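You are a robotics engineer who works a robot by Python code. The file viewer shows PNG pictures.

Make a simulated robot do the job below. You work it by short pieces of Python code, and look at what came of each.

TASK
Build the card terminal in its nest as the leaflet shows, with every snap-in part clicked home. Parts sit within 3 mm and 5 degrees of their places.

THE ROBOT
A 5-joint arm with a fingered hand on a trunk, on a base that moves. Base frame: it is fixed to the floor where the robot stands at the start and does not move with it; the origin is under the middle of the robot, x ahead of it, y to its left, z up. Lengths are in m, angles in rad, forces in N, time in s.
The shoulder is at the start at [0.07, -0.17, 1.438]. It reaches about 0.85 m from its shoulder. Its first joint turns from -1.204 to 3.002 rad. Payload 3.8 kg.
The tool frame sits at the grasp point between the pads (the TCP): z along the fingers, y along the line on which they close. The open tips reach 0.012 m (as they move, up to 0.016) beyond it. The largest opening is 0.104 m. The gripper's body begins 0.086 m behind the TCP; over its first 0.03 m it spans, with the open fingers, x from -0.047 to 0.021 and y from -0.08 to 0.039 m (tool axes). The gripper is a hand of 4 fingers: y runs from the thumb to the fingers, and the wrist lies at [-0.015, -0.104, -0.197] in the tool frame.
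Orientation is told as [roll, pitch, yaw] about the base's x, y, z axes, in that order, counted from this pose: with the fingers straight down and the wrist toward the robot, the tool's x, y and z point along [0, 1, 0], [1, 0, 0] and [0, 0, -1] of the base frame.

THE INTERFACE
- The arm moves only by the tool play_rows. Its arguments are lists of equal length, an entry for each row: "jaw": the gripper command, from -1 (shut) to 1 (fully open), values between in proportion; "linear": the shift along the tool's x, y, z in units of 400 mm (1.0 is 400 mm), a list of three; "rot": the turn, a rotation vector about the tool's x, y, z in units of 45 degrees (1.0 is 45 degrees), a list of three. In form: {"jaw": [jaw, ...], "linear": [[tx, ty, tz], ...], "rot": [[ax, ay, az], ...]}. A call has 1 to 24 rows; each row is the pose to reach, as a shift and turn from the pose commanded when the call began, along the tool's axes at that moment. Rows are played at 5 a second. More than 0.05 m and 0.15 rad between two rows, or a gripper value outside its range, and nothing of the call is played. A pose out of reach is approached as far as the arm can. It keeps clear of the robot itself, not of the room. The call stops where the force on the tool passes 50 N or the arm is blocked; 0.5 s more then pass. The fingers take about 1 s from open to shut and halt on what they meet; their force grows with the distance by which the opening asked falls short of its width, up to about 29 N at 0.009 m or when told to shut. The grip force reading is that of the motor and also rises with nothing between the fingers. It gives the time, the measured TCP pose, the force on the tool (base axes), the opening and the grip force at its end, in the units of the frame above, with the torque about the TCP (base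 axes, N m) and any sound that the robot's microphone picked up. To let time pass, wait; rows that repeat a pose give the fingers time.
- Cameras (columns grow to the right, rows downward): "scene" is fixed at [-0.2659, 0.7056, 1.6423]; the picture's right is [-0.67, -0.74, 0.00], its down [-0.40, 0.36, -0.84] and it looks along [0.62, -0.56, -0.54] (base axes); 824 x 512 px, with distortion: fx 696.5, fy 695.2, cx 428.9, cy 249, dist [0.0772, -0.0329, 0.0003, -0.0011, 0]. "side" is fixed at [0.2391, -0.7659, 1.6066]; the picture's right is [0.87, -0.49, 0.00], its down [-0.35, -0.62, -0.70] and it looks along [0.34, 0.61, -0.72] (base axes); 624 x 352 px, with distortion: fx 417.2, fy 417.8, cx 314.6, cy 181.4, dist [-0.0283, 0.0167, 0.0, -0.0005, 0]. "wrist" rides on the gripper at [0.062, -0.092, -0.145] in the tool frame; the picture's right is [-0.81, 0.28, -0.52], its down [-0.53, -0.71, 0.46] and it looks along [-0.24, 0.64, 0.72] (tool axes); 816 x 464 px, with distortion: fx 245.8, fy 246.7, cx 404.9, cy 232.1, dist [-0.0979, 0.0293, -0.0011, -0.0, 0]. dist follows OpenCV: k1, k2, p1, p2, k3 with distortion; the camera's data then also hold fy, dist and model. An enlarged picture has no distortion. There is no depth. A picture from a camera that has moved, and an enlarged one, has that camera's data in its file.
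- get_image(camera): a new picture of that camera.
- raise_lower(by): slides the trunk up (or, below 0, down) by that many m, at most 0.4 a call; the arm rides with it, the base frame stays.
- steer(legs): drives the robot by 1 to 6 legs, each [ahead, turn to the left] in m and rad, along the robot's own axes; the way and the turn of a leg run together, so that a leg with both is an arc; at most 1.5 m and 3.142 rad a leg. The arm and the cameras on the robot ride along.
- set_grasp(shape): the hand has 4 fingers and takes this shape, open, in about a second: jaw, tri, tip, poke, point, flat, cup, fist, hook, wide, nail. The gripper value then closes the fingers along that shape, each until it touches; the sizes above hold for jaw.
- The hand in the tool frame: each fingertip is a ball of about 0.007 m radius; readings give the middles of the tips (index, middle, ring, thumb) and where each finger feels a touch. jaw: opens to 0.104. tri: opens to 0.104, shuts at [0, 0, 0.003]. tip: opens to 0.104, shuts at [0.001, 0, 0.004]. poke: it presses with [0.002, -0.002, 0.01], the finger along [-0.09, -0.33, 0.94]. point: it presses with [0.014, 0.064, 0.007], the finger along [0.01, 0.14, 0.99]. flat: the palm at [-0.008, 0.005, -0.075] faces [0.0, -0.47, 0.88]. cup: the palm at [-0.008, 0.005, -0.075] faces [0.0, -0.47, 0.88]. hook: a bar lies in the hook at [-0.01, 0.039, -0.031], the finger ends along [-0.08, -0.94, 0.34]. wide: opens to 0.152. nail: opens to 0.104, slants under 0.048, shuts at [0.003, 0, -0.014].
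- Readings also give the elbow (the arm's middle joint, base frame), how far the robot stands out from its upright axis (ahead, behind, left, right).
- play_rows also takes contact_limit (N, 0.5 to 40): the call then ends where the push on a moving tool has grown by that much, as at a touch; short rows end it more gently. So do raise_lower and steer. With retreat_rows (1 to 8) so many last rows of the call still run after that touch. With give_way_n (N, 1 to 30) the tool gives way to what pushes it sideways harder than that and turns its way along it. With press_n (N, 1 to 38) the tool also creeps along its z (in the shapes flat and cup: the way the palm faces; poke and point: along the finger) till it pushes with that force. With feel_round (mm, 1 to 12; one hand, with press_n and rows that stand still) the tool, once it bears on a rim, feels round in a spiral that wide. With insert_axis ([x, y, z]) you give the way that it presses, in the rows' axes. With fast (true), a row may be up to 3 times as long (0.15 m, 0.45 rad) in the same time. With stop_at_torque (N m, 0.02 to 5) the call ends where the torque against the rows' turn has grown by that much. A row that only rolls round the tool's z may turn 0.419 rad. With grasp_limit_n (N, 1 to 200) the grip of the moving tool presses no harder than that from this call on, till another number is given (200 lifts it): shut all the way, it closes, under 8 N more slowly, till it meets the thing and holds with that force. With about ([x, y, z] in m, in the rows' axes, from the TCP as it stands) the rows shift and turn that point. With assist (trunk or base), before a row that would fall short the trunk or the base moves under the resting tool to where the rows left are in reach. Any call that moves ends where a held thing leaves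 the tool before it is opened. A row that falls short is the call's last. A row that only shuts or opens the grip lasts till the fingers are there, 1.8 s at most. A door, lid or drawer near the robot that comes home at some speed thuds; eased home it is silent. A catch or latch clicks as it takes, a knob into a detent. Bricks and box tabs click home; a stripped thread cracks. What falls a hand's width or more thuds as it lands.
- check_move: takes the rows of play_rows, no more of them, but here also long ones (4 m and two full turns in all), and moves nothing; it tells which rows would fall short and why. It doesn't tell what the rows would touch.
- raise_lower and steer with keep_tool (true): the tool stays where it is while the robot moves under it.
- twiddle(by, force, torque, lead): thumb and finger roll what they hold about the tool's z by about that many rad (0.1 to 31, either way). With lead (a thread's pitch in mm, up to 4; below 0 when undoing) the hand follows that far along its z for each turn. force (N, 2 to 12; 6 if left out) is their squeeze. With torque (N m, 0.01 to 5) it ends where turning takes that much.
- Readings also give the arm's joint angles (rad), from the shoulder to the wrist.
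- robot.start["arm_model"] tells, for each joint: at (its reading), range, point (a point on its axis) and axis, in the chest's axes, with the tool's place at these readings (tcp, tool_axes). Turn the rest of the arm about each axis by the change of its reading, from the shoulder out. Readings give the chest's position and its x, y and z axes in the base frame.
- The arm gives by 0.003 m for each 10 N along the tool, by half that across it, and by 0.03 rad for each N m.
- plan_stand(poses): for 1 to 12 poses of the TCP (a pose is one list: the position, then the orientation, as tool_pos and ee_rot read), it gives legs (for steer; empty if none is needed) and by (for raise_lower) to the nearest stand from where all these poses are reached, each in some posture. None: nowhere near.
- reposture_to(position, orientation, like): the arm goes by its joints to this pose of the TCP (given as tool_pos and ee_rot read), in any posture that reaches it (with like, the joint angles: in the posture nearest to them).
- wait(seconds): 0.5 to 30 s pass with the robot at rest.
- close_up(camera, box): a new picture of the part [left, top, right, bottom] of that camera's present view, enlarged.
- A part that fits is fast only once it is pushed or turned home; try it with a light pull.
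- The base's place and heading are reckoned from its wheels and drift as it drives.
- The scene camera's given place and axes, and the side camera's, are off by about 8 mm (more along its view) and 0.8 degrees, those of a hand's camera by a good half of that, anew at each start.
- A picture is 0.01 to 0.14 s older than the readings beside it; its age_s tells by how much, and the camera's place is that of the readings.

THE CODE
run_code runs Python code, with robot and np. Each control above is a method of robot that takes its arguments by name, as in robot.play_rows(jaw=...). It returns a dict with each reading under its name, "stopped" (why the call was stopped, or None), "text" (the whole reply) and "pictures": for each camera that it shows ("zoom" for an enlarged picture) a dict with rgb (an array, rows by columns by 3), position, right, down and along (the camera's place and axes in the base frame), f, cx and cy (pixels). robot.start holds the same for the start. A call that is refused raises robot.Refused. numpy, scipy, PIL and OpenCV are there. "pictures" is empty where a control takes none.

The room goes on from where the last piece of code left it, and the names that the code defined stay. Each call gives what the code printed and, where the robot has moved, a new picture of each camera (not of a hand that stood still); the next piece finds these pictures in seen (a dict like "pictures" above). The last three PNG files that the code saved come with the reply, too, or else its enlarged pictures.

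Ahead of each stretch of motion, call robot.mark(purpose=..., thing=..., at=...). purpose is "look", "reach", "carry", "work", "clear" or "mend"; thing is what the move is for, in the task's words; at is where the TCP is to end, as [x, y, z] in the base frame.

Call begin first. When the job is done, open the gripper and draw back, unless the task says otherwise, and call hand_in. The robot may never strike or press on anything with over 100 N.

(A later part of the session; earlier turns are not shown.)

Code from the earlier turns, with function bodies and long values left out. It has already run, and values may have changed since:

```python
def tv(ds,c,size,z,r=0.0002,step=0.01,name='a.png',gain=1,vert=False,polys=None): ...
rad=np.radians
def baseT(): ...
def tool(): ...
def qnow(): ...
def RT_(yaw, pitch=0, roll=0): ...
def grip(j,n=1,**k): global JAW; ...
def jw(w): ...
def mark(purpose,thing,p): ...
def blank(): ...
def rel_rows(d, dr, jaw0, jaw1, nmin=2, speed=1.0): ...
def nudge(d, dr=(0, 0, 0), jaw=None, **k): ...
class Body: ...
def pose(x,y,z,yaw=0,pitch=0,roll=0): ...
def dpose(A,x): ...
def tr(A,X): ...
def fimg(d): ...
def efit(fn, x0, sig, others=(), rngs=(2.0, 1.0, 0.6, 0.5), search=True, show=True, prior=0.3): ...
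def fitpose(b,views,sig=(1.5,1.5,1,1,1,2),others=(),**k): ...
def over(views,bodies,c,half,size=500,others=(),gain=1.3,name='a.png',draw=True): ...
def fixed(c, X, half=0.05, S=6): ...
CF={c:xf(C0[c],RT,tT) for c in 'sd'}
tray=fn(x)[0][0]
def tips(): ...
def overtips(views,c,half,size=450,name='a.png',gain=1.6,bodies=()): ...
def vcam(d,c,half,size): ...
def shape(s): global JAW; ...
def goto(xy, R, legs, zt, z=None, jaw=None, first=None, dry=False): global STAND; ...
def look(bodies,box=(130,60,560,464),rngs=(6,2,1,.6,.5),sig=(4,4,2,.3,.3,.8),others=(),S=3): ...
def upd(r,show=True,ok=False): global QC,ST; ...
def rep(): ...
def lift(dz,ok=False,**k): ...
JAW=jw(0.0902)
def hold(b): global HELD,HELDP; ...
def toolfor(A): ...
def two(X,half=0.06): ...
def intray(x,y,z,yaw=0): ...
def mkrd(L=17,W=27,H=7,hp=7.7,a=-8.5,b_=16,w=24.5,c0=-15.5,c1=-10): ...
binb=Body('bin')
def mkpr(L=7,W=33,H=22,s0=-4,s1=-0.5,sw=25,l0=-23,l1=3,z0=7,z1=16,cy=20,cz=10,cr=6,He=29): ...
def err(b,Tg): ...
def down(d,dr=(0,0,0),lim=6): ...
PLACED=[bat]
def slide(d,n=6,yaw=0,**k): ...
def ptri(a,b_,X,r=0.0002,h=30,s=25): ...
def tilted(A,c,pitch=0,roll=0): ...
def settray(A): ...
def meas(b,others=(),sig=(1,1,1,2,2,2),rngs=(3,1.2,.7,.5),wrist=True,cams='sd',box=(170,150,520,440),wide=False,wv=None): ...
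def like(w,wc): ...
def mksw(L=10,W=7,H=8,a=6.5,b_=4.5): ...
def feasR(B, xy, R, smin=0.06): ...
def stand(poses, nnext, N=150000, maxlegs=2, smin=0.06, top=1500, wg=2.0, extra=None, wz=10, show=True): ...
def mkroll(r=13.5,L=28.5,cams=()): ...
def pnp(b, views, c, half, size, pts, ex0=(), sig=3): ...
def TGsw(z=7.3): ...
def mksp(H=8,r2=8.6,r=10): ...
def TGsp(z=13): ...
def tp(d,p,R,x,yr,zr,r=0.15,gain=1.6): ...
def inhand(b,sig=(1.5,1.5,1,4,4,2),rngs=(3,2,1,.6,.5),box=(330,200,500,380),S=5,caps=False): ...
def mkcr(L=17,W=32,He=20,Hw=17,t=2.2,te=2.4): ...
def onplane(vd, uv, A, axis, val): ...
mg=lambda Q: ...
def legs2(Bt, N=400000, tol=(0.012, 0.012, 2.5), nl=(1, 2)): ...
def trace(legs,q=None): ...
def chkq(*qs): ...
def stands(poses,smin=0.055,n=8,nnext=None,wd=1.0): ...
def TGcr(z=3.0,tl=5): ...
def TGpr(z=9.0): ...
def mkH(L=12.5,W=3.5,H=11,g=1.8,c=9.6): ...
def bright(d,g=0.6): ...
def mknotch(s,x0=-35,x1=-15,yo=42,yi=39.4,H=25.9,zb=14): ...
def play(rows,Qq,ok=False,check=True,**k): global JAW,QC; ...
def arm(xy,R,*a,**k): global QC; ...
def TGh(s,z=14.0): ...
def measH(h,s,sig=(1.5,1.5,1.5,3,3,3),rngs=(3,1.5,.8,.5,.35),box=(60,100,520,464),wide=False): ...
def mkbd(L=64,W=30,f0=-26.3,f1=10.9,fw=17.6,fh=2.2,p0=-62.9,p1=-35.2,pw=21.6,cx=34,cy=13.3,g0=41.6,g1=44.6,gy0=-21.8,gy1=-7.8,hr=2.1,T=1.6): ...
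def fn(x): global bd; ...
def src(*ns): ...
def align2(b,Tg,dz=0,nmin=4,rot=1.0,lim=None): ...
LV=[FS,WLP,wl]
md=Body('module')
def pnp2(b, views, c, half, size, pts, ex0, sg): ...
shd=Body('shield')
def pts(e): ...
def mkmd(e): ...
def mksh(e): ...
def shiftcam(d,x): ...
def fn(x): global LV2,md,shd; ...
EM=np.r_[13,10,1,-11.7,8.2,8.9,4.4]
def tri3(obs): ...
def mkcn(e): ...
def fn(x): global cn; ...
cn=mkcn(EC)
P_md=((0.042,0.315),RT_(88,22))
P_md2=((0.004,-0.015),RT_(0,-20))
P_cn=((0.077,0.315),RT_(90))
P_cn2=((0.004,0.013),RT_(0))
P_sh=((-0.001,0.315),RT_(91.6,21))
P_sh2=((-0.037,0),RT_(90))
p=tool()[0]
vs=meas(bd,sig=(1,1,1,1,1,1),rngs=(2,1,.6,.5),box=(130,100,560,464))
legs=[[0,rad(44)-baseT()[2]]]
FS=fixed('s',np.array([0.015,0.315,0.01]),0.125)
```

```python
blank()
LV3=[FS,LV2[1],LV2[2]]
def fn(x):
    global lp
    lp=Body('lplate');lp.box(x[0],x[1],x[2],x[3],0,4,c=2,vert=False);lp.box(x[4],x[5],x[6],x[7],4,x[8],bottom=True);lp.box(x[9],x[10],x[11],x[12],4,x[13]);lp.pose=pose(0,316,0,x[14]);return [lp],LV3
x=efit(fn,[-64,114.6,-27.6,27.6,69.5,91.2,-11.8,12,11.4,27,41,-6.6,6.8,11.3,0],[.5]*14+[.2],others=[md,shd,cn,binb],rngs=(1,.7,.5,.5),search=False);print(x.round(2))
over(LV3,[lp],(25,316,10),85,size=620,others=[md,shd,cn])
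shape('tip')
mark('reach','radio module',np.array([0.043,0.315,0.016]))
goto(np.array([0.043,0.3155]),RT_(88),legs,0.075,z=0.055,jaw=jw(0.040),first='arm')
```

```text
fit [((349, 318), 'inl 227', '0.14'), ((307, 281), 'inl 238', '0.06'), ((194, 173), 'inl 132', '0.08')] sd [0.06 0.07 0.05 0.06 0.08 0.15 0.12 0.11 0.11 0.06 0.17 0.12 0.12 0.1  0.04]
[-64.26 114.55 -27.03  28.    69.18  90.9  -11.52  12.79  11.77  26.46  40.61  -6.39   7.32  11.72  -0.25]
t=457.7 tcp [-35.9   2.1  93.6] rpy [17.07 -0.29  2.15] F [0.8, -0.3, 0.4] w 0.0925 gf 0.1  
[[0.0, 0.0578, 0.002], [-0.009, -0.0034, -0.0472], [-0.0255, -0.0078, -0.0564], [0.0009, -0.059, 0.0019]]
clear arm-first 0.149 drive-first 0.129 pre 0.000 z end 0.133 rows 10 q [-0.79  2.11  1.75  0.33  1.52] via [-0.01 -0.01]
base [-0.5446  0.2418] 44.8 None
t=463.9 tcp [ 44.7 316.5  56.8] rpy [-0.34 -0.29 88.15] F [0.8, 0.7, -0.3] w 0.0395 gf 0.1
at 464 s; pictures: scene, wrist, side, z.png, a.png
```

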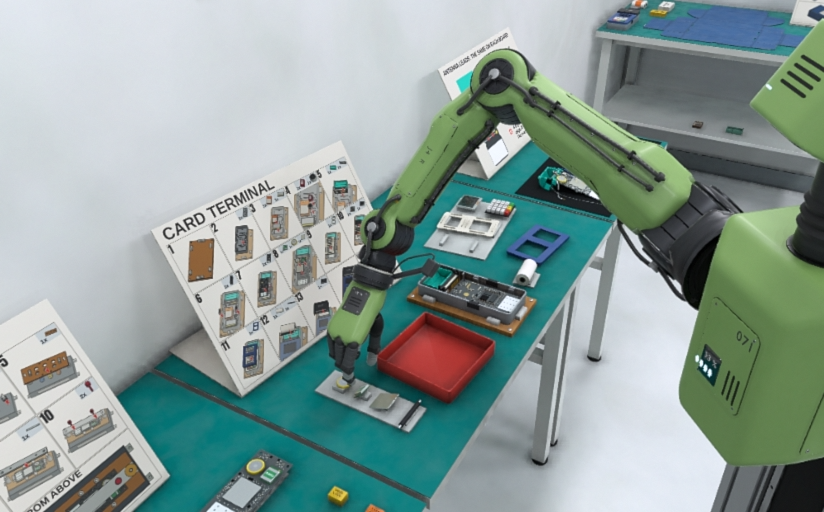

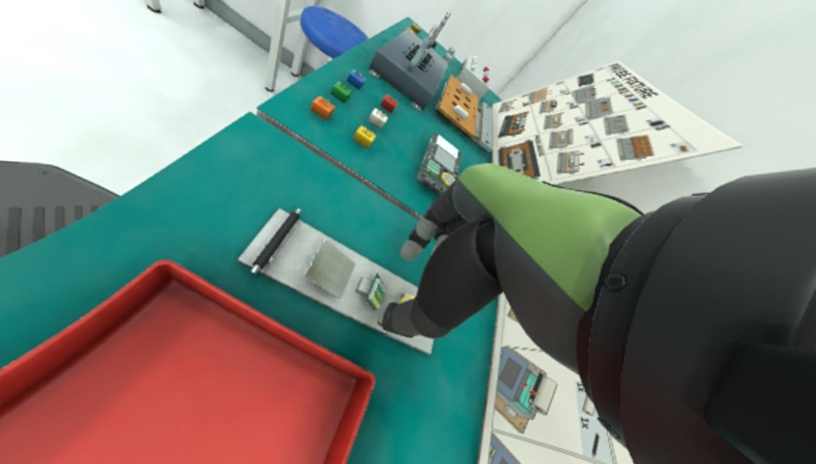

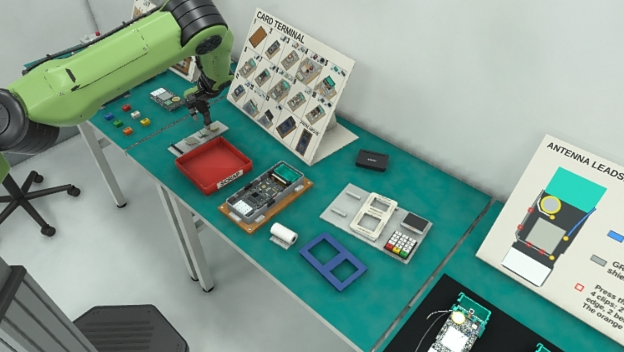

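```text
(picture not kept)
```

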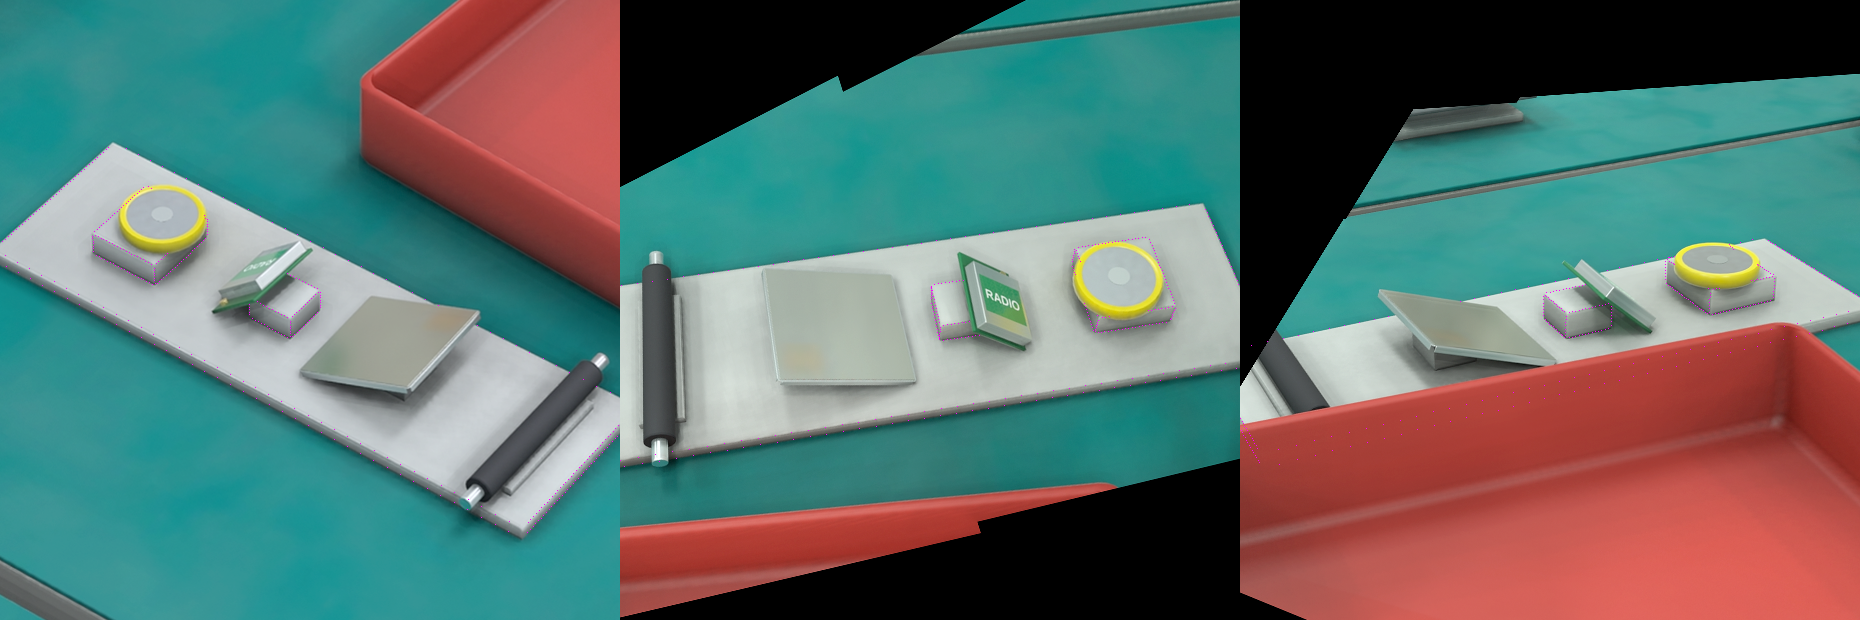

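```python
blank()
LPB=[lp,md,shd,cn]
w=look(LPB,box=(220,190,480,380),S=5,sig=(6,6,2,.3,.3,1),rngs=(12,4,1.5,.6,.5))
print(tips().round(1),ST['fingertips'])
vs=two(np.array([0.04,0.315,0.03]),0.06)
overtips([w]+vs,(42,315,28),55,size=560,bodies=[md,lp,shd])
```

```text
fit [((475, 467), 'inl 374', '0.12')] sd [0.15 0.17 0.2  0.21 0.14 0.07]
cam moved [-0.21 -3.33  0.73 -0.19 -0.48 -0.47]
tcp moved by [-0.21 -3.33  0.73] turn [-0.19 -0.48 -0.47]
[[ 44.4 340.1  53.7]
 [ 53.5 308.7 104.4]
 [ 68.4 304.7 113.5]
 [ 42.9 284.8  53.8]] [[0.0012, 0.0269, 0.004], [-0.0095, -0.0039, -0.0468], [-0.0246, -0.0072, -0.0558], [0.0005, -0.0284, 0.0036]]
at 464 s; pictures: z.png, a.png
```

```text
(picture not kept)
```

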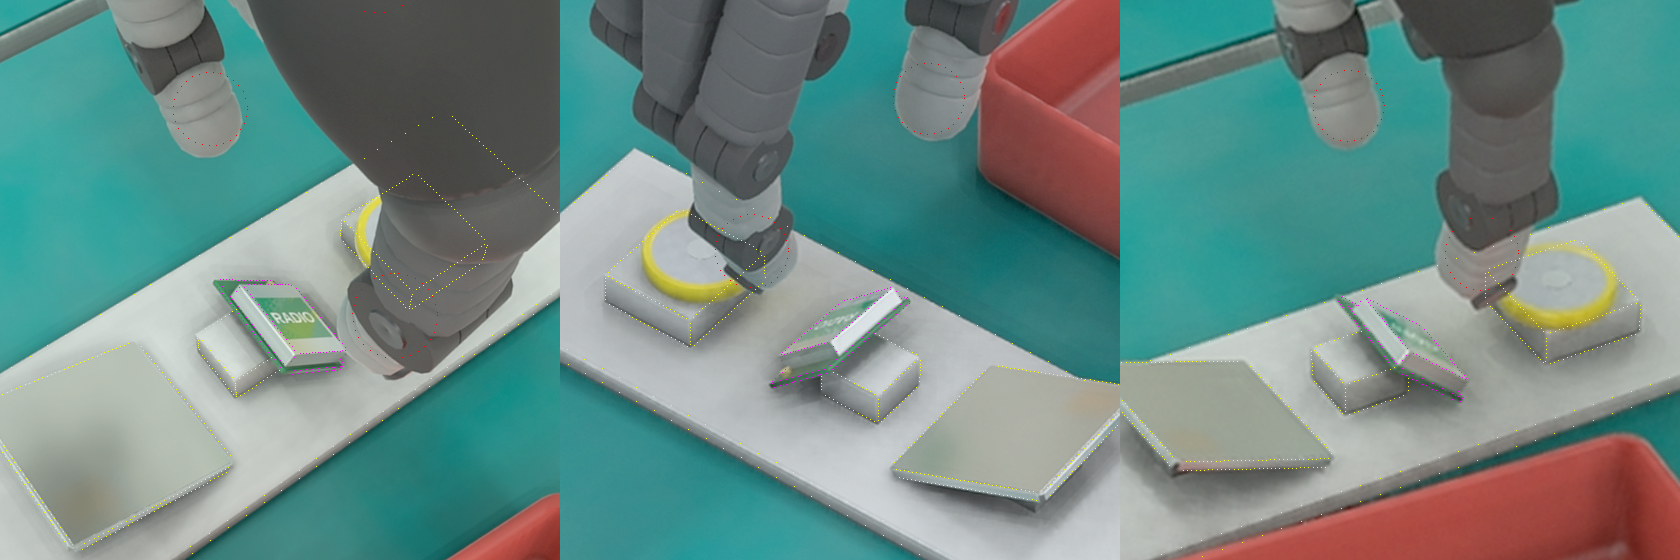

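```python
blank()
def tipmid(): t=tips();return (t[0]+t[3])/2
d=np.array([41.9,314.9,13.6])-tipmid();print(d)
r=down(d,lim=3)
w=look(LPB,box=(220,170,480,380),S=5,sig=(1.5,1.5,1.5,.3,.3,.4),rngs=(4,1.5,.6,.5))
print(tips().round(1),tr(np.linalg.inv(md.pose),tips()[[0,3]]).round(1),ST.get('touch'))
vs=two(np.array([0.04,0.315,0.02]),0.06)
overtips([w]+vs,(42,315,14),40,size=560,bodies=[md,lp,shd])
```

```text
[ -1.731    2.4139 -40.1379]
t=467.7 tcp [ 42.2 314.2  16.5] rpy [-0.34 -0.17 87.68] F [0.2, 0.2, -0.9] w 0.0395 gf 0.1  
fit [((419, 389), 'inl 304', '0.08')] sd [0.04 0.09 0.13 0.15 0.09 0.09]
cam moved [ 0.13 -0.34 -1.29 -0.01  0.25  0.3 ]
tcp moved by [ 0.13 -0.34 -1.29] turn [-0.01  0.25  0.3 ]
[[ 42.1 340.8  11.3]
 [ 51.4 309.5  62.1]
 [ 66.3 305.7  71.2]
 [ 40.9 285.5  11.6]] [[ 25.9   0.9   0.2]
 [-29.4   0.3   0.9]] None
at 468 s; pictures: scene, wrist, side, z.png, a.png
```

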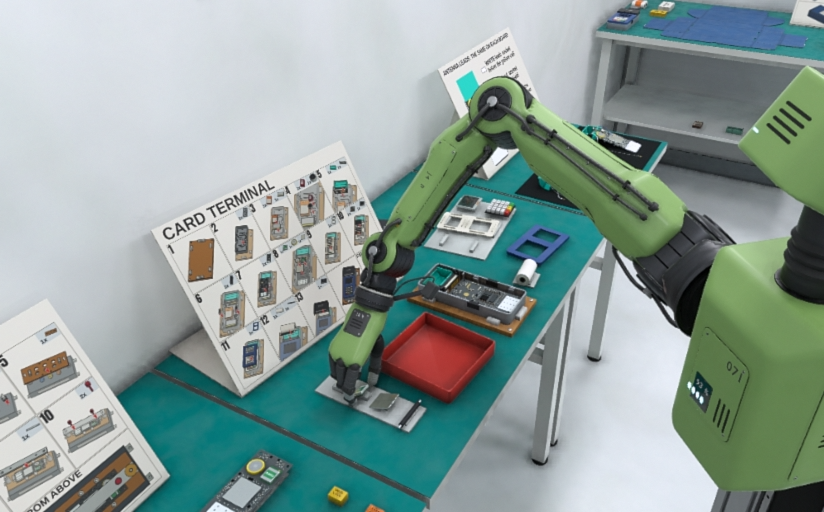

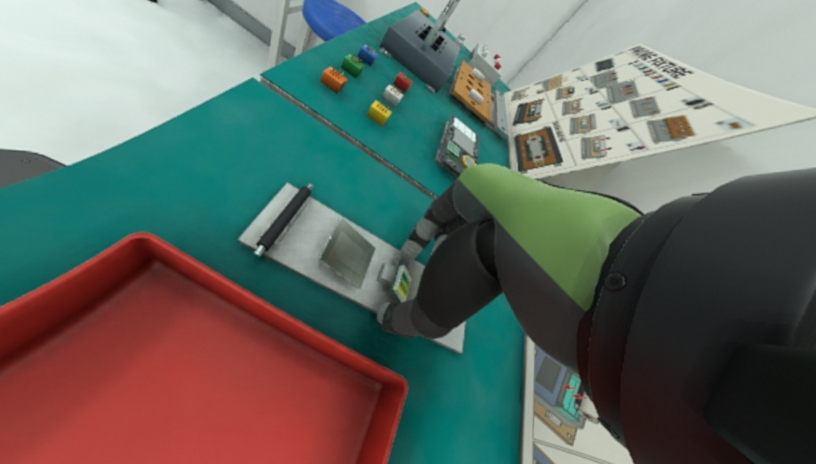

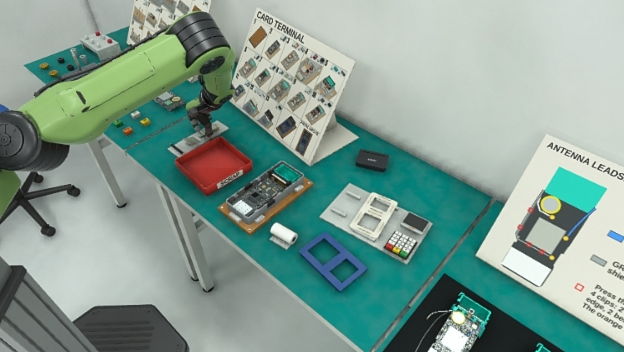

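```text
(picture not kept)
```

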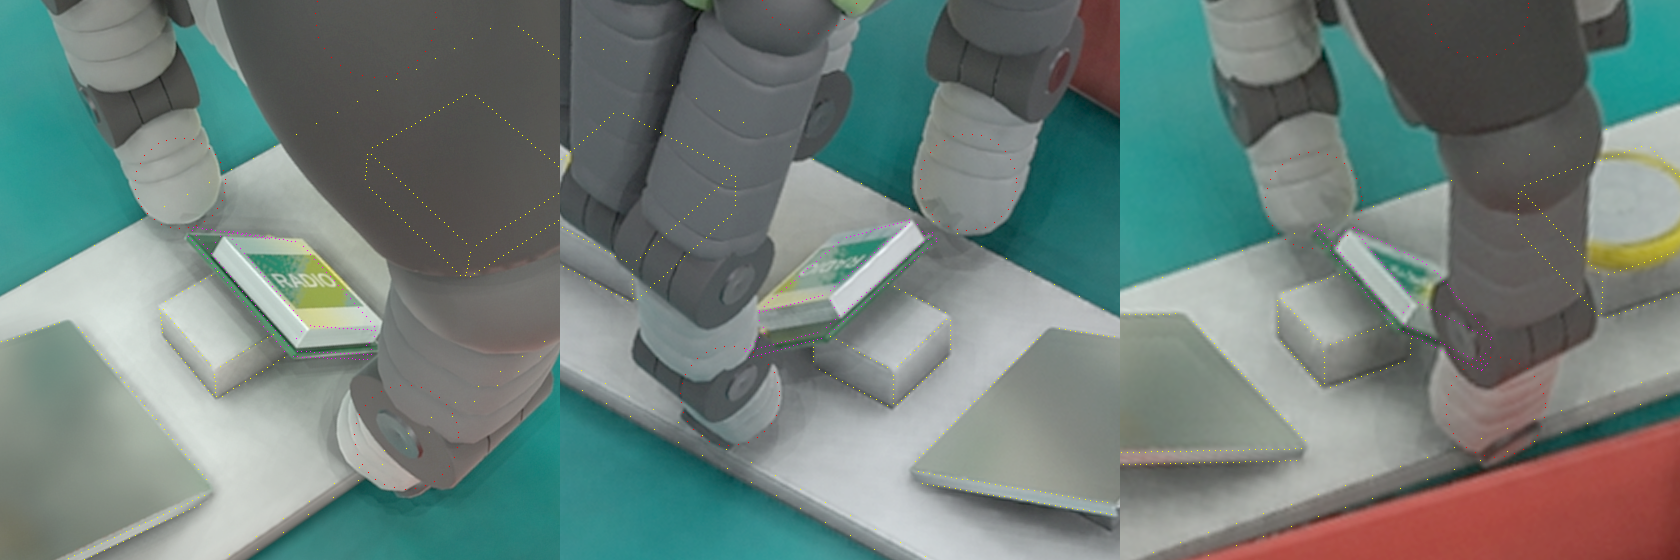

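```python
blank()
nudge([0.3,1.6,1.3])
r=grip(-1,2,grasp_limit_n=7)
print(ST.get('touch'))
w=look(LPB,box=(220,170,480,380),S=5,sig=(1.5,1.5,1.5,.3,.3,.4),rngs=(4,1.5,.6,.5))
vs=two(np.array([0.04,0.315,0.02]),0.06)
fitpose(md,[w]+vs,sig=(1,1,1,3,3,3),rngs=(3,1.5,.6,.5),others=[lp])
print(tips().round(1),tr(np.linalg.inv(md.pose),tips()[[0,3]]).round(1))
overtips([w]+vs,(42,315,14),40,size=560,bodies=[md,lp,shd])
```

```text
t=468.9 tcp [ 41.9 316.5  15.8] rpy [-0.23 -0.34 88.04] F [0.4, 0.3, 0.0] w 0.0395 gf 0.1  
t=470.6 tcp [ 41.8 316.5  15.8] rpy [-0.23 -0.23 88.04] F [-0.1, -0.1, 0.5] w 0.0221 gf 7.5  {'mean force': [0.12, -0.13, 0.28]}
[[0.0001, 0.0139, 0.0035], None, None, [0.0003, -0.0114, 0.0031]]
fit [((399, 368), 'inl 307', '0.06')] sd [0.04 0.07 0.11 0.16 0.08 0.07]
cam moved [-0.23  0.12  1.77  0.03  0.09  0.14]
tcp moved by [-0.23  0.12  1.77] turn [0.03 0.09 0.14]
fit [((62, 61), 'inl 48', '0.13'), ((54, 53), 'inl 47', '0.09'), ((48, 44), 'inl 29', '0.18')] sd [0.19 0.16 0.24 0.98 0.57 0.63]
module [ 43.25 316.48  10.28  89.53   0.57  35.91]
[[ 41.7 335.6  14.1]
 [ 49.7 312.3  71.6]
 [ 66.  308.7  80.1]
 [ 41.6 299.9  14.2]] [[ 19.1   3.7   2.2]
 [-16.7   3.4   2.1]]
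at 471 s; pictures: scene, wrist, side, z.png, a.png
```

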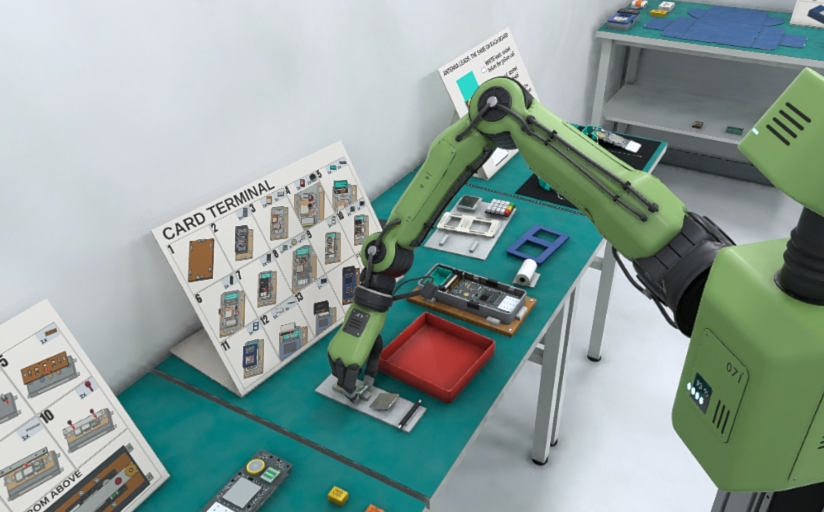

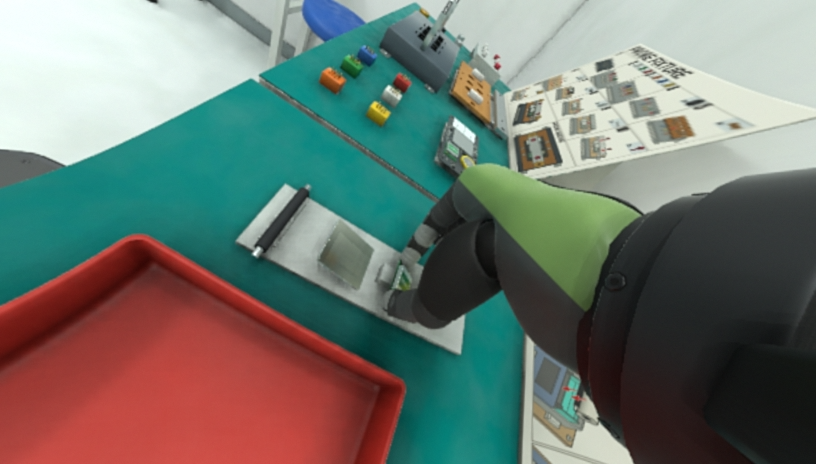

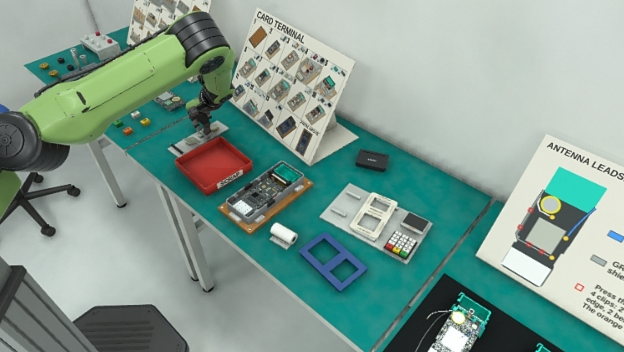

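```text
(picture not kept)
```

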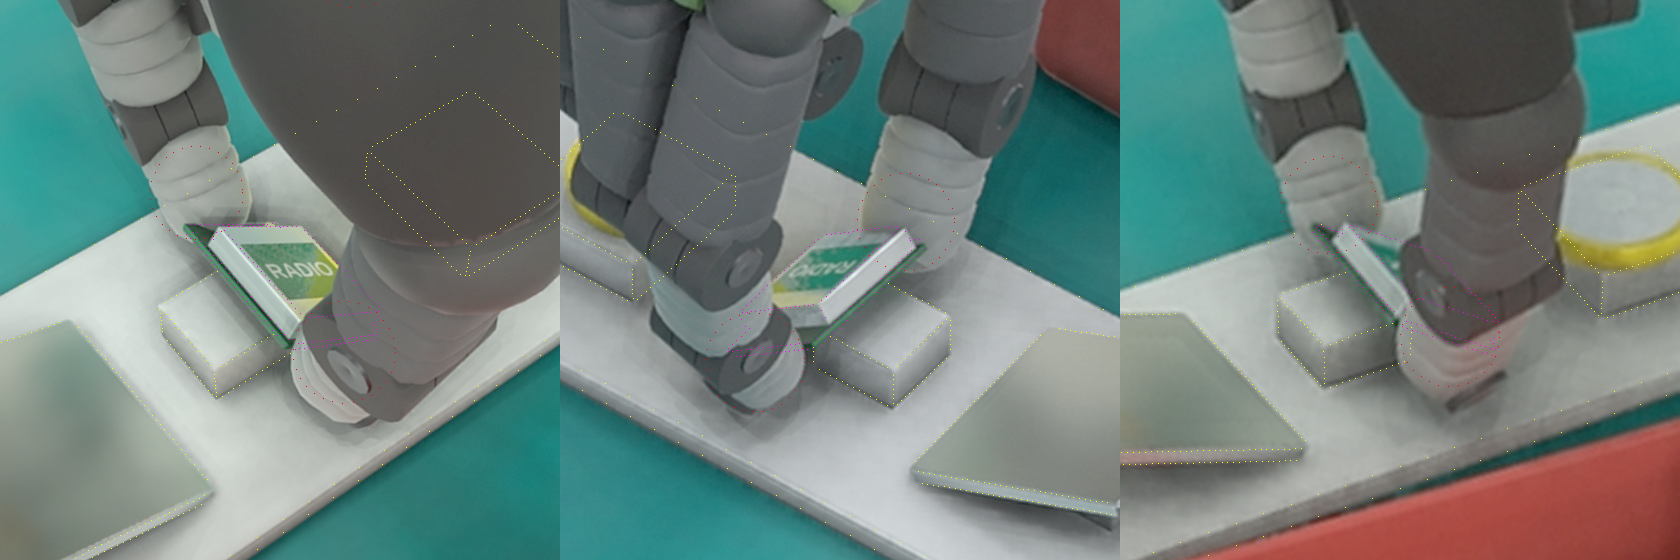

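```python
blank()
hold(md)
mark('carry','radio module',np.array([0.004,-0.015,0.04]))
rows,dz,Qq=rel_rows(np.array([-0.0105,0,0]),np.zeros(3),JAW,JAW,nmin=4);print(dz)
rest=0.0008-dz[-1]
if rest>0.0002: lift(rest)
play(rows,Qq);rep()
if rest<-0.0002: lift(rest,ok=True,contact_limit=2)
print(ST.get('touch'))
w=look([lp,shd,cn],box=(220,170,480,380),S=5,sig=(1.5,1.5,1.5,.3,.3,.4),rngs=(4,1.5,.6,.5),others=[md])
vs=two(np.array([0.04,0.315,0.02]),0.06)
t=tipmid();md.pose=pose(t[0]+3.5,t[1]-1.2,t[2]-2.3,89.5,0,5)
fitpose(md,[w]+vs,sig=(1,1,1,3,8,3),rngs=(3,1.5,.6,.5),others=[lp])
print(tips().round(1),tr(np.linalg.inv(md.pose),tips()[[0,3]]).round(1))
overtips([w]+vs,(36,315,14),40,size=560,bodies=[md,lp,shd])
```

```text
[ 0.     -0.0012 -0.0038 -0.0063 -0.0074]
t=471.4 tcp [ 42.6 317.2  26.1] rpy [-0.11 -0.34 88.18] F [0.2, 1.2, 0.0] w 0.0222 gf 6.9  
t=472.7 tcp [ 32.2 317.   18.7] rpy [-0.23 -0.34 88.18] F [1.3, 0.8, 1.9] w 0.0225 gf 7.0  
[[0.0002, 0.0152, 0.004], None, None, [-0.0011, -0.0106, 0.0035]]
fit [((322, 308), 'inl 285', '0.05')] sd [0.04 0.08 0.11 0.18 0.08 0.07]
cam moved [ 1.62  0.47 -2.77  0.05 -0.19 -0.37]
tcp moved by [ 1.62  0.47 -2.77] turn [ 0.05 -0.19 -0.37]
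fit [((53, 47), 'inl 42', '0.04'), ((49, 40), 'inl 28', '0.21'), ((45, 40), 'inl 22', '0.12')] sd [0.23 0.17 0.25 1.1  1.05 0.78]
module [ 38.83 318.76   9.43  90.33  -0.41  11.95]
[[ 34.1 336.4  12.6]
 [ 41.5 313.3  75.4]
 [ 57.5 312.   82. ]
 [ 34.3 299.7  13.2]] [[ 17.6   5.2   2. ]
 [-19.    5.3   2.8]]
at 473 s; pictures: scene, wrist, side, z.png, a.png
```

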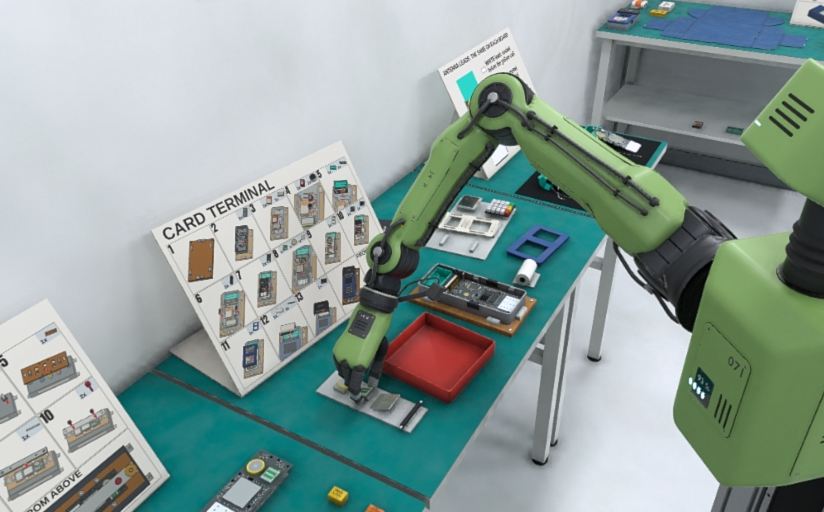

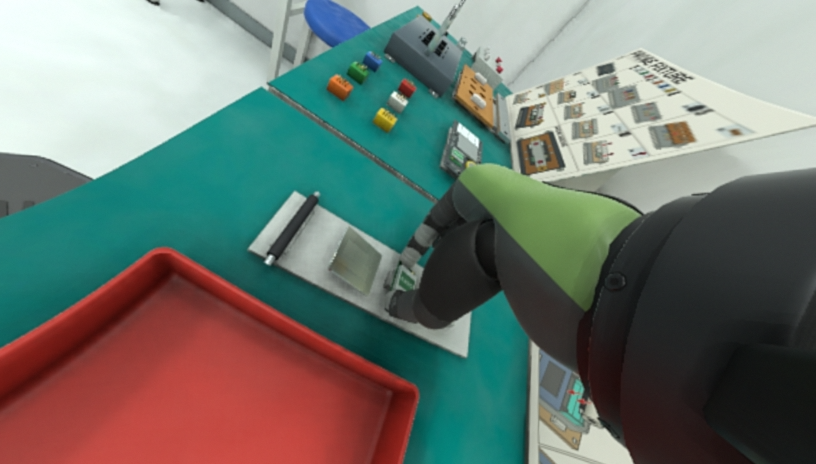

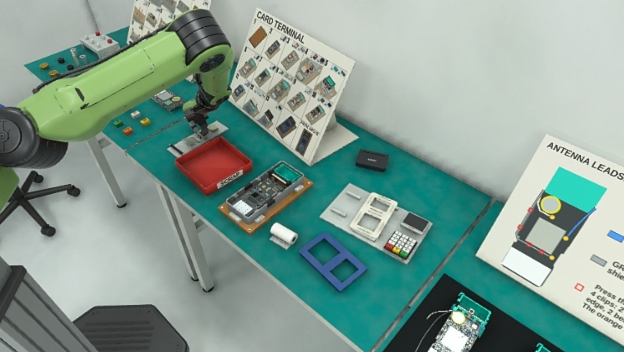

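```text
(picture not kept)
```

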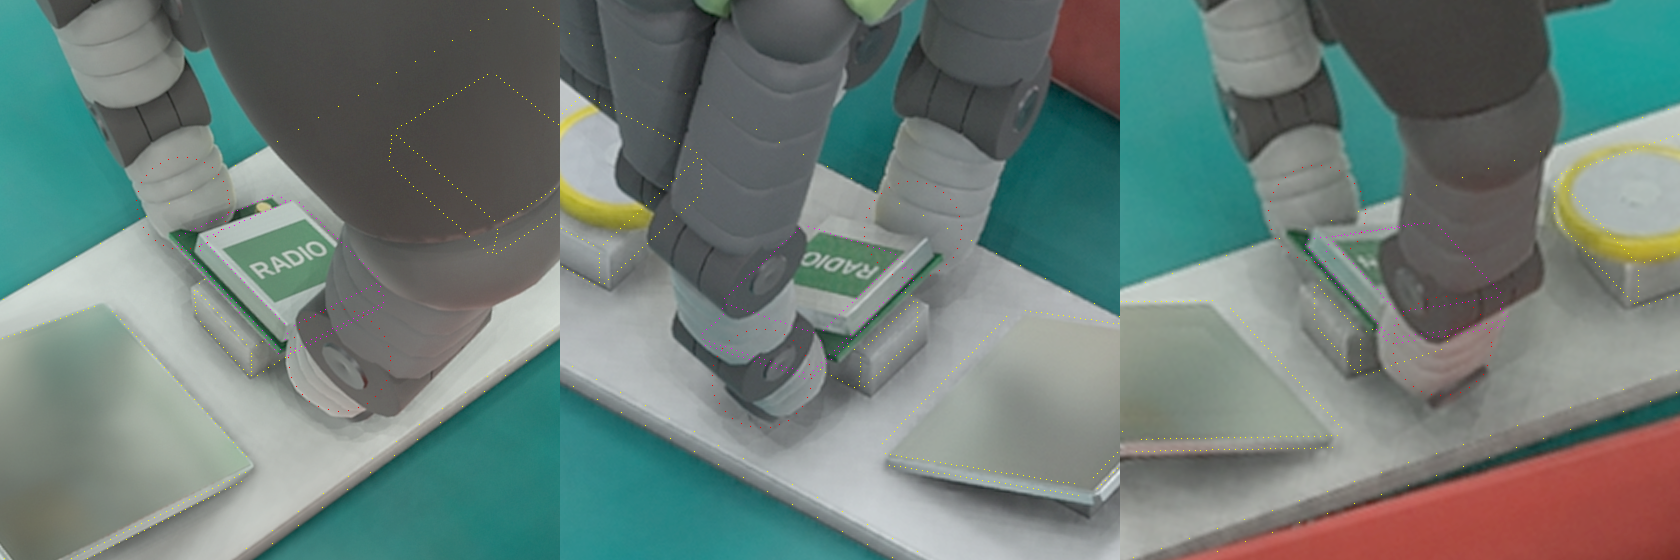

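```python
blank()
def fitgroup(bs,views,sig=(2,2,.05,.02,.02,1),others=(),rngs=(4,2,1,.6,.5)):
    A0=[b.pose.copy() for b in bs];C=A0[0].copy()
    def fn(x):
        D=dpose(C,x)@np.linalg.inv(C)
        for b,a in zip(bs,A0): b.pose=D@a
        return bs,views
    x=efit(fn,np.zeros(6),sig,others,rngs=rngs);print('group moved',x.round(2));return x
vs=two(np.array([0.025,0.315,0.01]),0.11)
fitgroup([lp,shd,cn],vs,others=[md,binb])
w=look([lp,shd,cn],box=(220,170,480,380),S=5,sig=(2,2,1.5,.3,.3,.4),rngs=(4,1.5,.6,.5),others=[md])
md.pose=pose(36.5,318,10.5,90,0,10)
for k in range(2): fitpose(md,[w]+vs,sig=(1,1,1,3,6,3),rngs=(3,1.5,.6,.5),others=[lp])
print(tips().round(1),tr(np.linalg.inv(md.pose),tips()[[0,3]]).round(1))
overtips([w]+vs,(36,315,14),40,size=560,bodies=[md,lp,shd])
```

```text
fit [((452, 406), 'inl 321', '0.11'), ((527, 490), 'inl 278', '0.19')] sd [0.04 0.05 0.04 0.03 0.03 0.05]
group moved [-2.02  0.17 -0.01 -0.   -0.01  0.04]
fit [((323, 310), 'inl 294', '0.05')] sd [0.04 0.08 0.12 0.18 0.08 0.07]
cam moved [-2.03  0.2  -0.02  0.05 -0.21  0.03]
tcp moved by [-2.03  0.2  -0.02] turn [ 0.05 -0.21  0.03]
fit [((66, 57), 'inl 28', '0.25'), ((63, 57), 'inl 48', '0.06'), ((57, 55), 'inl 33', '0.22')] sd [0.19 0.16 0.23 0.9  0.67 0.74]
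module [ 36.11 318.29  10.89  92.37  -2.45  21.49]
fit [((65, 56), 'inl 33', '0.19'), ((64, 58), 'inl 46', '0.08'), ((58, 57), 'inl 35', '0.20')] sd [0.21 0.16 0.23 0.9  0.84 0.67]
module [ 35.42 317.94  11.53  93.43  -3.73  23.07]
[[ 32.1 336.6  12.6]
 [ 39.4 313.5  75.3]
 [ 55.5 312.2  82. ]
 [ 32.3 299.9  13.1]] [[ 18.8   2.   -1.1]
 [-17.7   5.    0.9]]
at 473 s; pictures: z.png, a.png
```

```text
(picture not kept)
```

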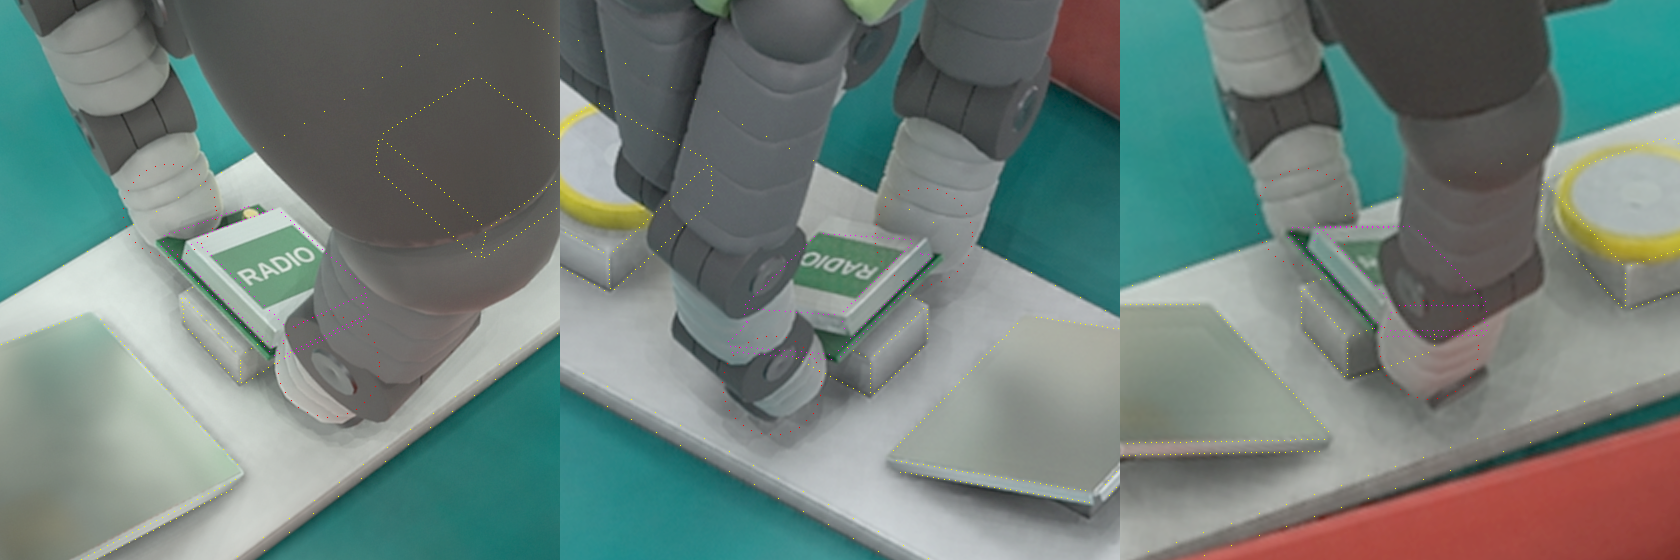

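```python
blank()
A_=pose(41.62,314.9,10.63,87.77,0.06,42.48);vc1=vcam(LV[1],(42,316,10),22,620);vc1['position']=vc1['position']+np.array([-0.49,-0.02,-0.34])/1e3
print([onplane(vc1,uv,A_,2,4.4) for uv in[(262,205),(424,254),(467,390),(305,341)]],onplane(vc1,(350,191),A_,2,2))
md=mkmd(EM);md.rect(-7.3,3.6,-7.5,7.5,4.4)
best=[]
for rl in(0,6,12):
    md.pose=pose(36,318,12.2,90,0,rl)
    fitpose(md,[w]+vs,sig=(1,1,1,2,3,2),rngs=(2.5,1.5,.6,.5),others=[lp]);best.append(md.pose.copy())
md.pose=best[1]
over([w]+vs,[md],(36,317,14),22,size=600)
```

```text
[array([4.2, 7.8, 4.4]), array([ 4.8, -8.6,  4.4]), array([-7.4, -8.2,  4.4]), array([-7.5,  7.7,  4.4])] [11.4 -5.7  2. ]
fit [((91, 76), 'inl 48', '0.12'), ((102, 80), 'inl 51', '0.16'), ((75, 74), 'inl 40', '0.13')] sd [0.13 0.16 0.21 0.96 1.08 0.62]
module [ 36.4  317.43  14.48  90.77  -0.7    0.69]
fit [((93, 82), 'inl 67', '0.11'), ((101, 73), 'inl 57', '0.10'), ((75, 71), 'inl 30', '0.27')] sd [0.14 0.16 0.19 1.07 1.   0.63]
module [ 35.66 317.41  13.85  90.39   0.43   7.31]
fit [((94, 87), 'inl 71', '0.19'), ((102, 83), 'inl 66', '0.11'), ((78, 77), 'inl 37', '0.25')] sd [0.13 0.12 0.14 0.77 0.8  0.51]
module [ 34.99 317.13  13.06  90.13   0.68  14.44]
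at 473 s; pictures: z.png, a.png
```

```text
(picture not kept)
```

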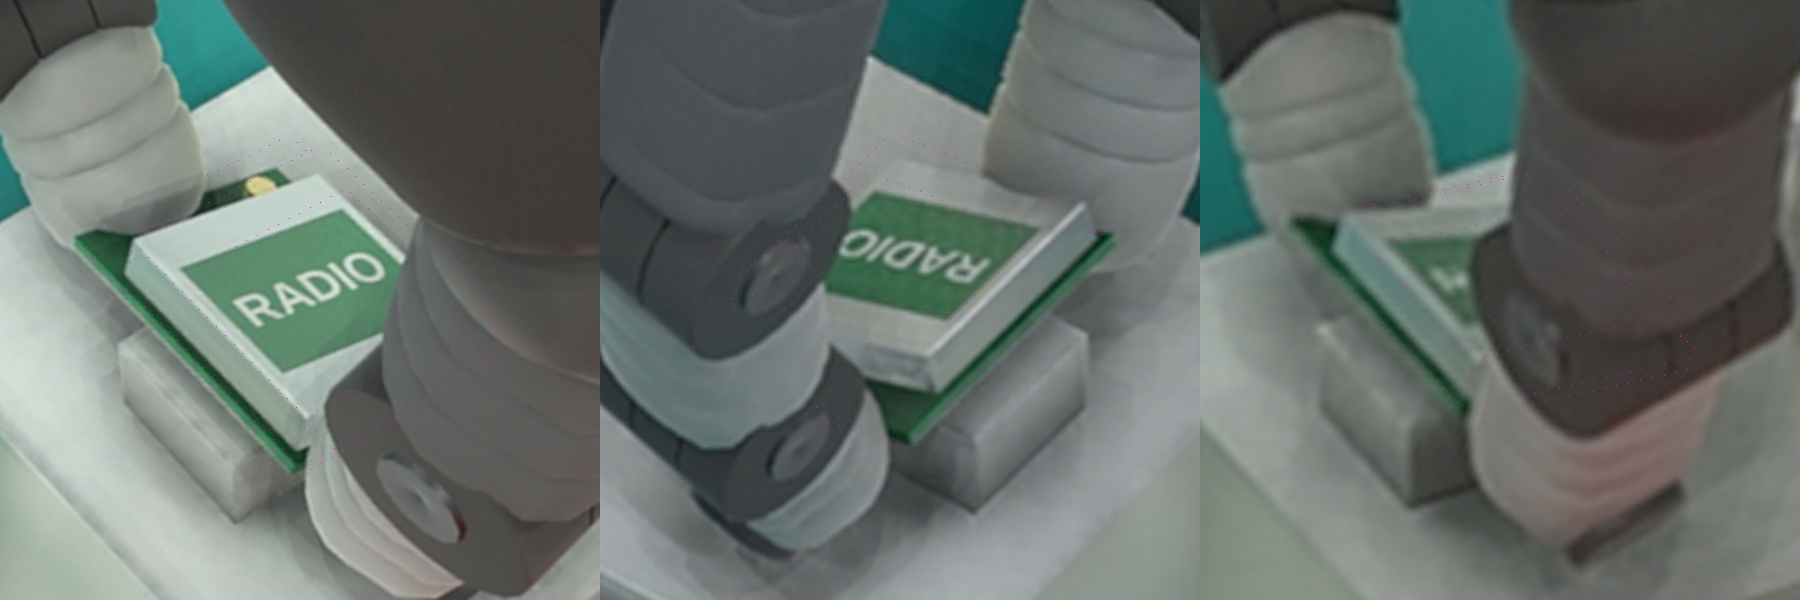

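```python
blank()
def pts(e):
    a,b,t,c0,c1,cb,h=EM;l0,l1,lb=e
    P=lambda sx,sy:(sx*a,sy*b,t);C=lambda sx,sy,z:((c1 if sx>0 else c0),sy*cb,z);L=lambda sx,sy:((l1 if sx>0 else l0),sy*lb,h)
    return [(0,P(1,1),(76,234)),(0,P(1,-1),(280,167)),(0,P(-1,1),(292,466)),(0,C(1,1,h),(139,237)),(0,C(1,-1,h),(319,174)),(0,C(-1,1,h),(304,416)),(0,L(1,1),(181,268)),(0,L(1,-1),(345,209)),(0,L(-1,1),(281,374)),
    (1,P(1,1),(308,435)),(1,P(-1,1),(515,234)),(1,C(1,1,h),(326,358)),(1,C(-1,1,h),(482,201)),(1,C(1,1,t),(333,394)),(1,L(1,1),(347,322)),(1,L(-1,1),(441,226)),(1,L(-1,-1),(274,191)),
    (2,P(1,1),(92,216)),(2,C(1,1,h),(143,218))]
e=pnp2(md,[w]+vs,(36,317,14),22,600,pts,[-7.4,4.4,8],[1,1,1])
A_=md.pose.copy();md=mkmd(EM);md.rect(e[0],e[1],-e[2],e[2],4.4);md.pose=A_
fitpose(md,[w]+vs,sig=(.5,.5,.5,1,2,1),rngs=(.8,.6,.5),search=False,others=[lp])
print(tr(np.linalg.inv(md.pose),tips()[[0,3]]).round(1))
over([w]+vs,[md],(36,317,14),22,size=600)
```

```text
pnp [ 34.79 317.37  12.63  89.89   0.19  17.56] [-7.77  4.01  7.98 -0.02 -0.32  0.12  0.15] res [0.12 0.06 0.22 0.3  0.05 0.24 0.13 0.07 0.03 0.21 0.14 0.34 0.15 0.   0.06 0.33 0.11 0.3  0.35]
fit [((96, 96), 'inl 86', '0.08'), ((104, 86), 'inl 68', '0.09'), ((80, 79), 'inl 35', '0.30')] sd [0.1  0.07 0.09 0.47 0.55 0.42]
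module [ 34.63 317.16  13.04  90.59   0.48  17.75]
[[ 19.4   2.2  -1. ]
 [-17.2   2.4  -0.8]]
at 473 s; pictures: z.png, a.png
```

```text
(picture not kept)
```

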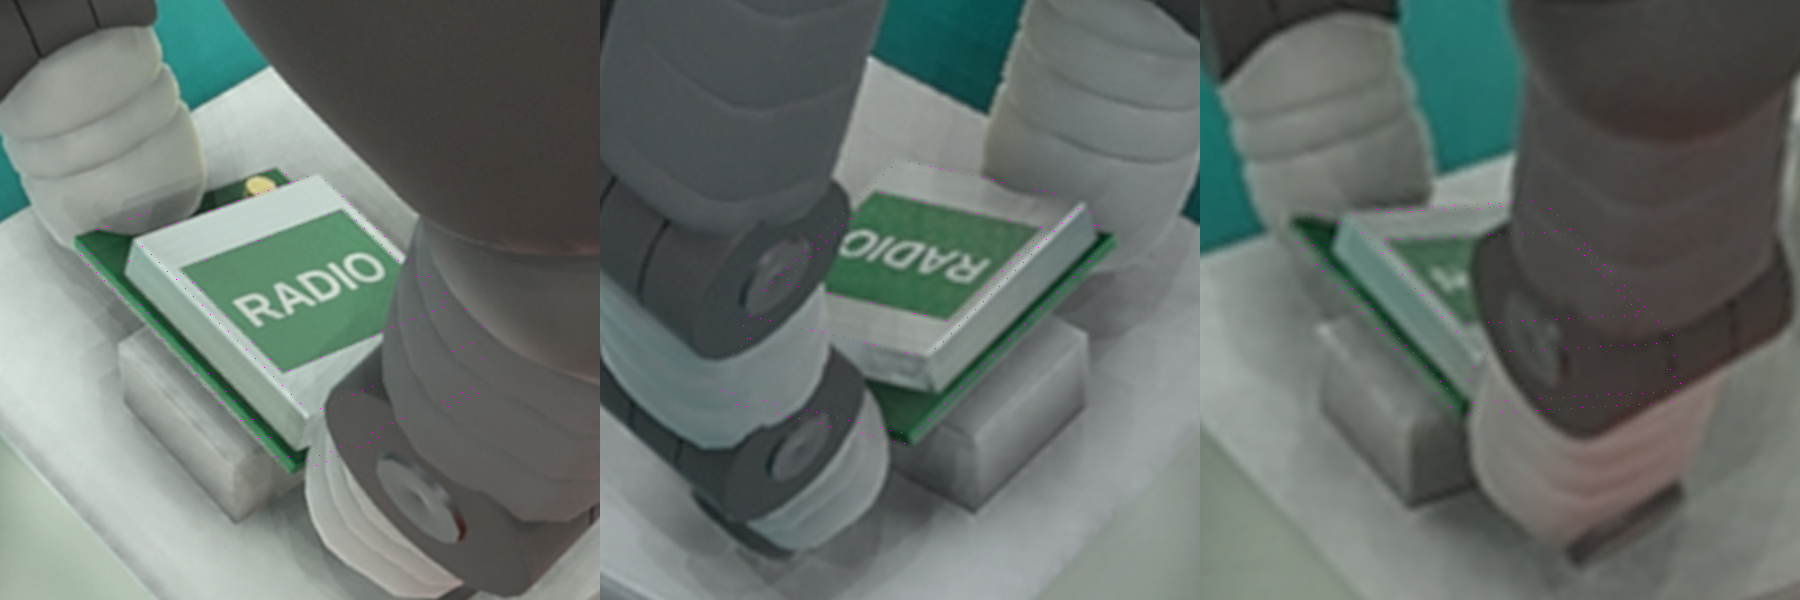

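```python
blank()
grip(jw(0.031),2);QC=qnow()
vs=two(np.array([0.025,0.315,0.01]),0.11)
fitgroup([lp,shd,cn],vs,others=[md,binb],sig=(1,1,.05,.02,.02,.5),rngs=(2,1,.6,.5))
w=look([lp,shd,cn],box=(220,170,480,380),S=5,sig=(2,2,1.5,.3,.3,.4),rngs=(4,1.5,.6,.5),others=[md])
md.pose=pose(35,317.3,11.7,90,0,0)
for k in range(2): fitpose(md,[w]+vs,sig=(1.5,1.5,.3,.5,.5,3),rngs=(3,1.5,.6,.5),others=[lp])
print(tips().round(1),tr(np.linalg.inv(md.pose),tips()[[0,3]]).round(1))
overtips([w]+vs,(36,315,14),32,size=560,bodies=[md,lp,shd])
```

```text
t=474.4 tcp [ 31.4 317.4  15.4] rpy [-0.11 -0.34 87.84] F [-0.2, -0.3, 0.2] w 0.0296 gf 0.0  {'mean force': [0.38, 0.21, 0.36]}
fit [((456, 403), 'inl 348', '0.12'), ((523, 494), 'inl 284', '0.19')] sd [0.04 0.05 0.04 0.03 0.03 0.05]
group moved [ 0.13  0.02  0.   -0.   -0.02  0.  ]
fit [((312, 295), 'inl 262', '0.04')] sd [0.04 0.08 0.12 0.17 0.08 0.08]
cam moved [ 0.03 -0.22 -0.06  0.05 -0.21 -0.  ]
tcp moved by [ 0.03 -0.22 -0.06] turn [ 0.05 -0.21 -0.  ]
fit [((118, 118), 'inl 107', '0.08'), ((124, 108), 'inl 89', '0.04'), ((95, 91), 'inl 46', '0.24')] sd [0.07 0.05 0.07 0.35 0.49 0.34]
module [ 34.69 317.07  12.06  91.01   0.27  -0.01]
fit [((118, 118), 'inl 109', '0.07'), ((124, 110), 'inl 89', '0.04'), ((95, 90), 'inl 45', '0.25')] sd [0.07 0.05 0.07 0.35 0.49 0.35]
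module [ 34.69 317.07  12.07  91.04   0.34  -0.04]
[[ 32.3 338.9  11.4]
 [ 40.1 312.2  62.9]
 [ 56.5 309.8  70.9]
 [ 31.4 293.9  12. ]] [[ 21.9   2.   -0.5]
 [-23.1   3.7  -0.2]]
at 474 s; pictures: scene, wrist, side, z.png, a.png
```

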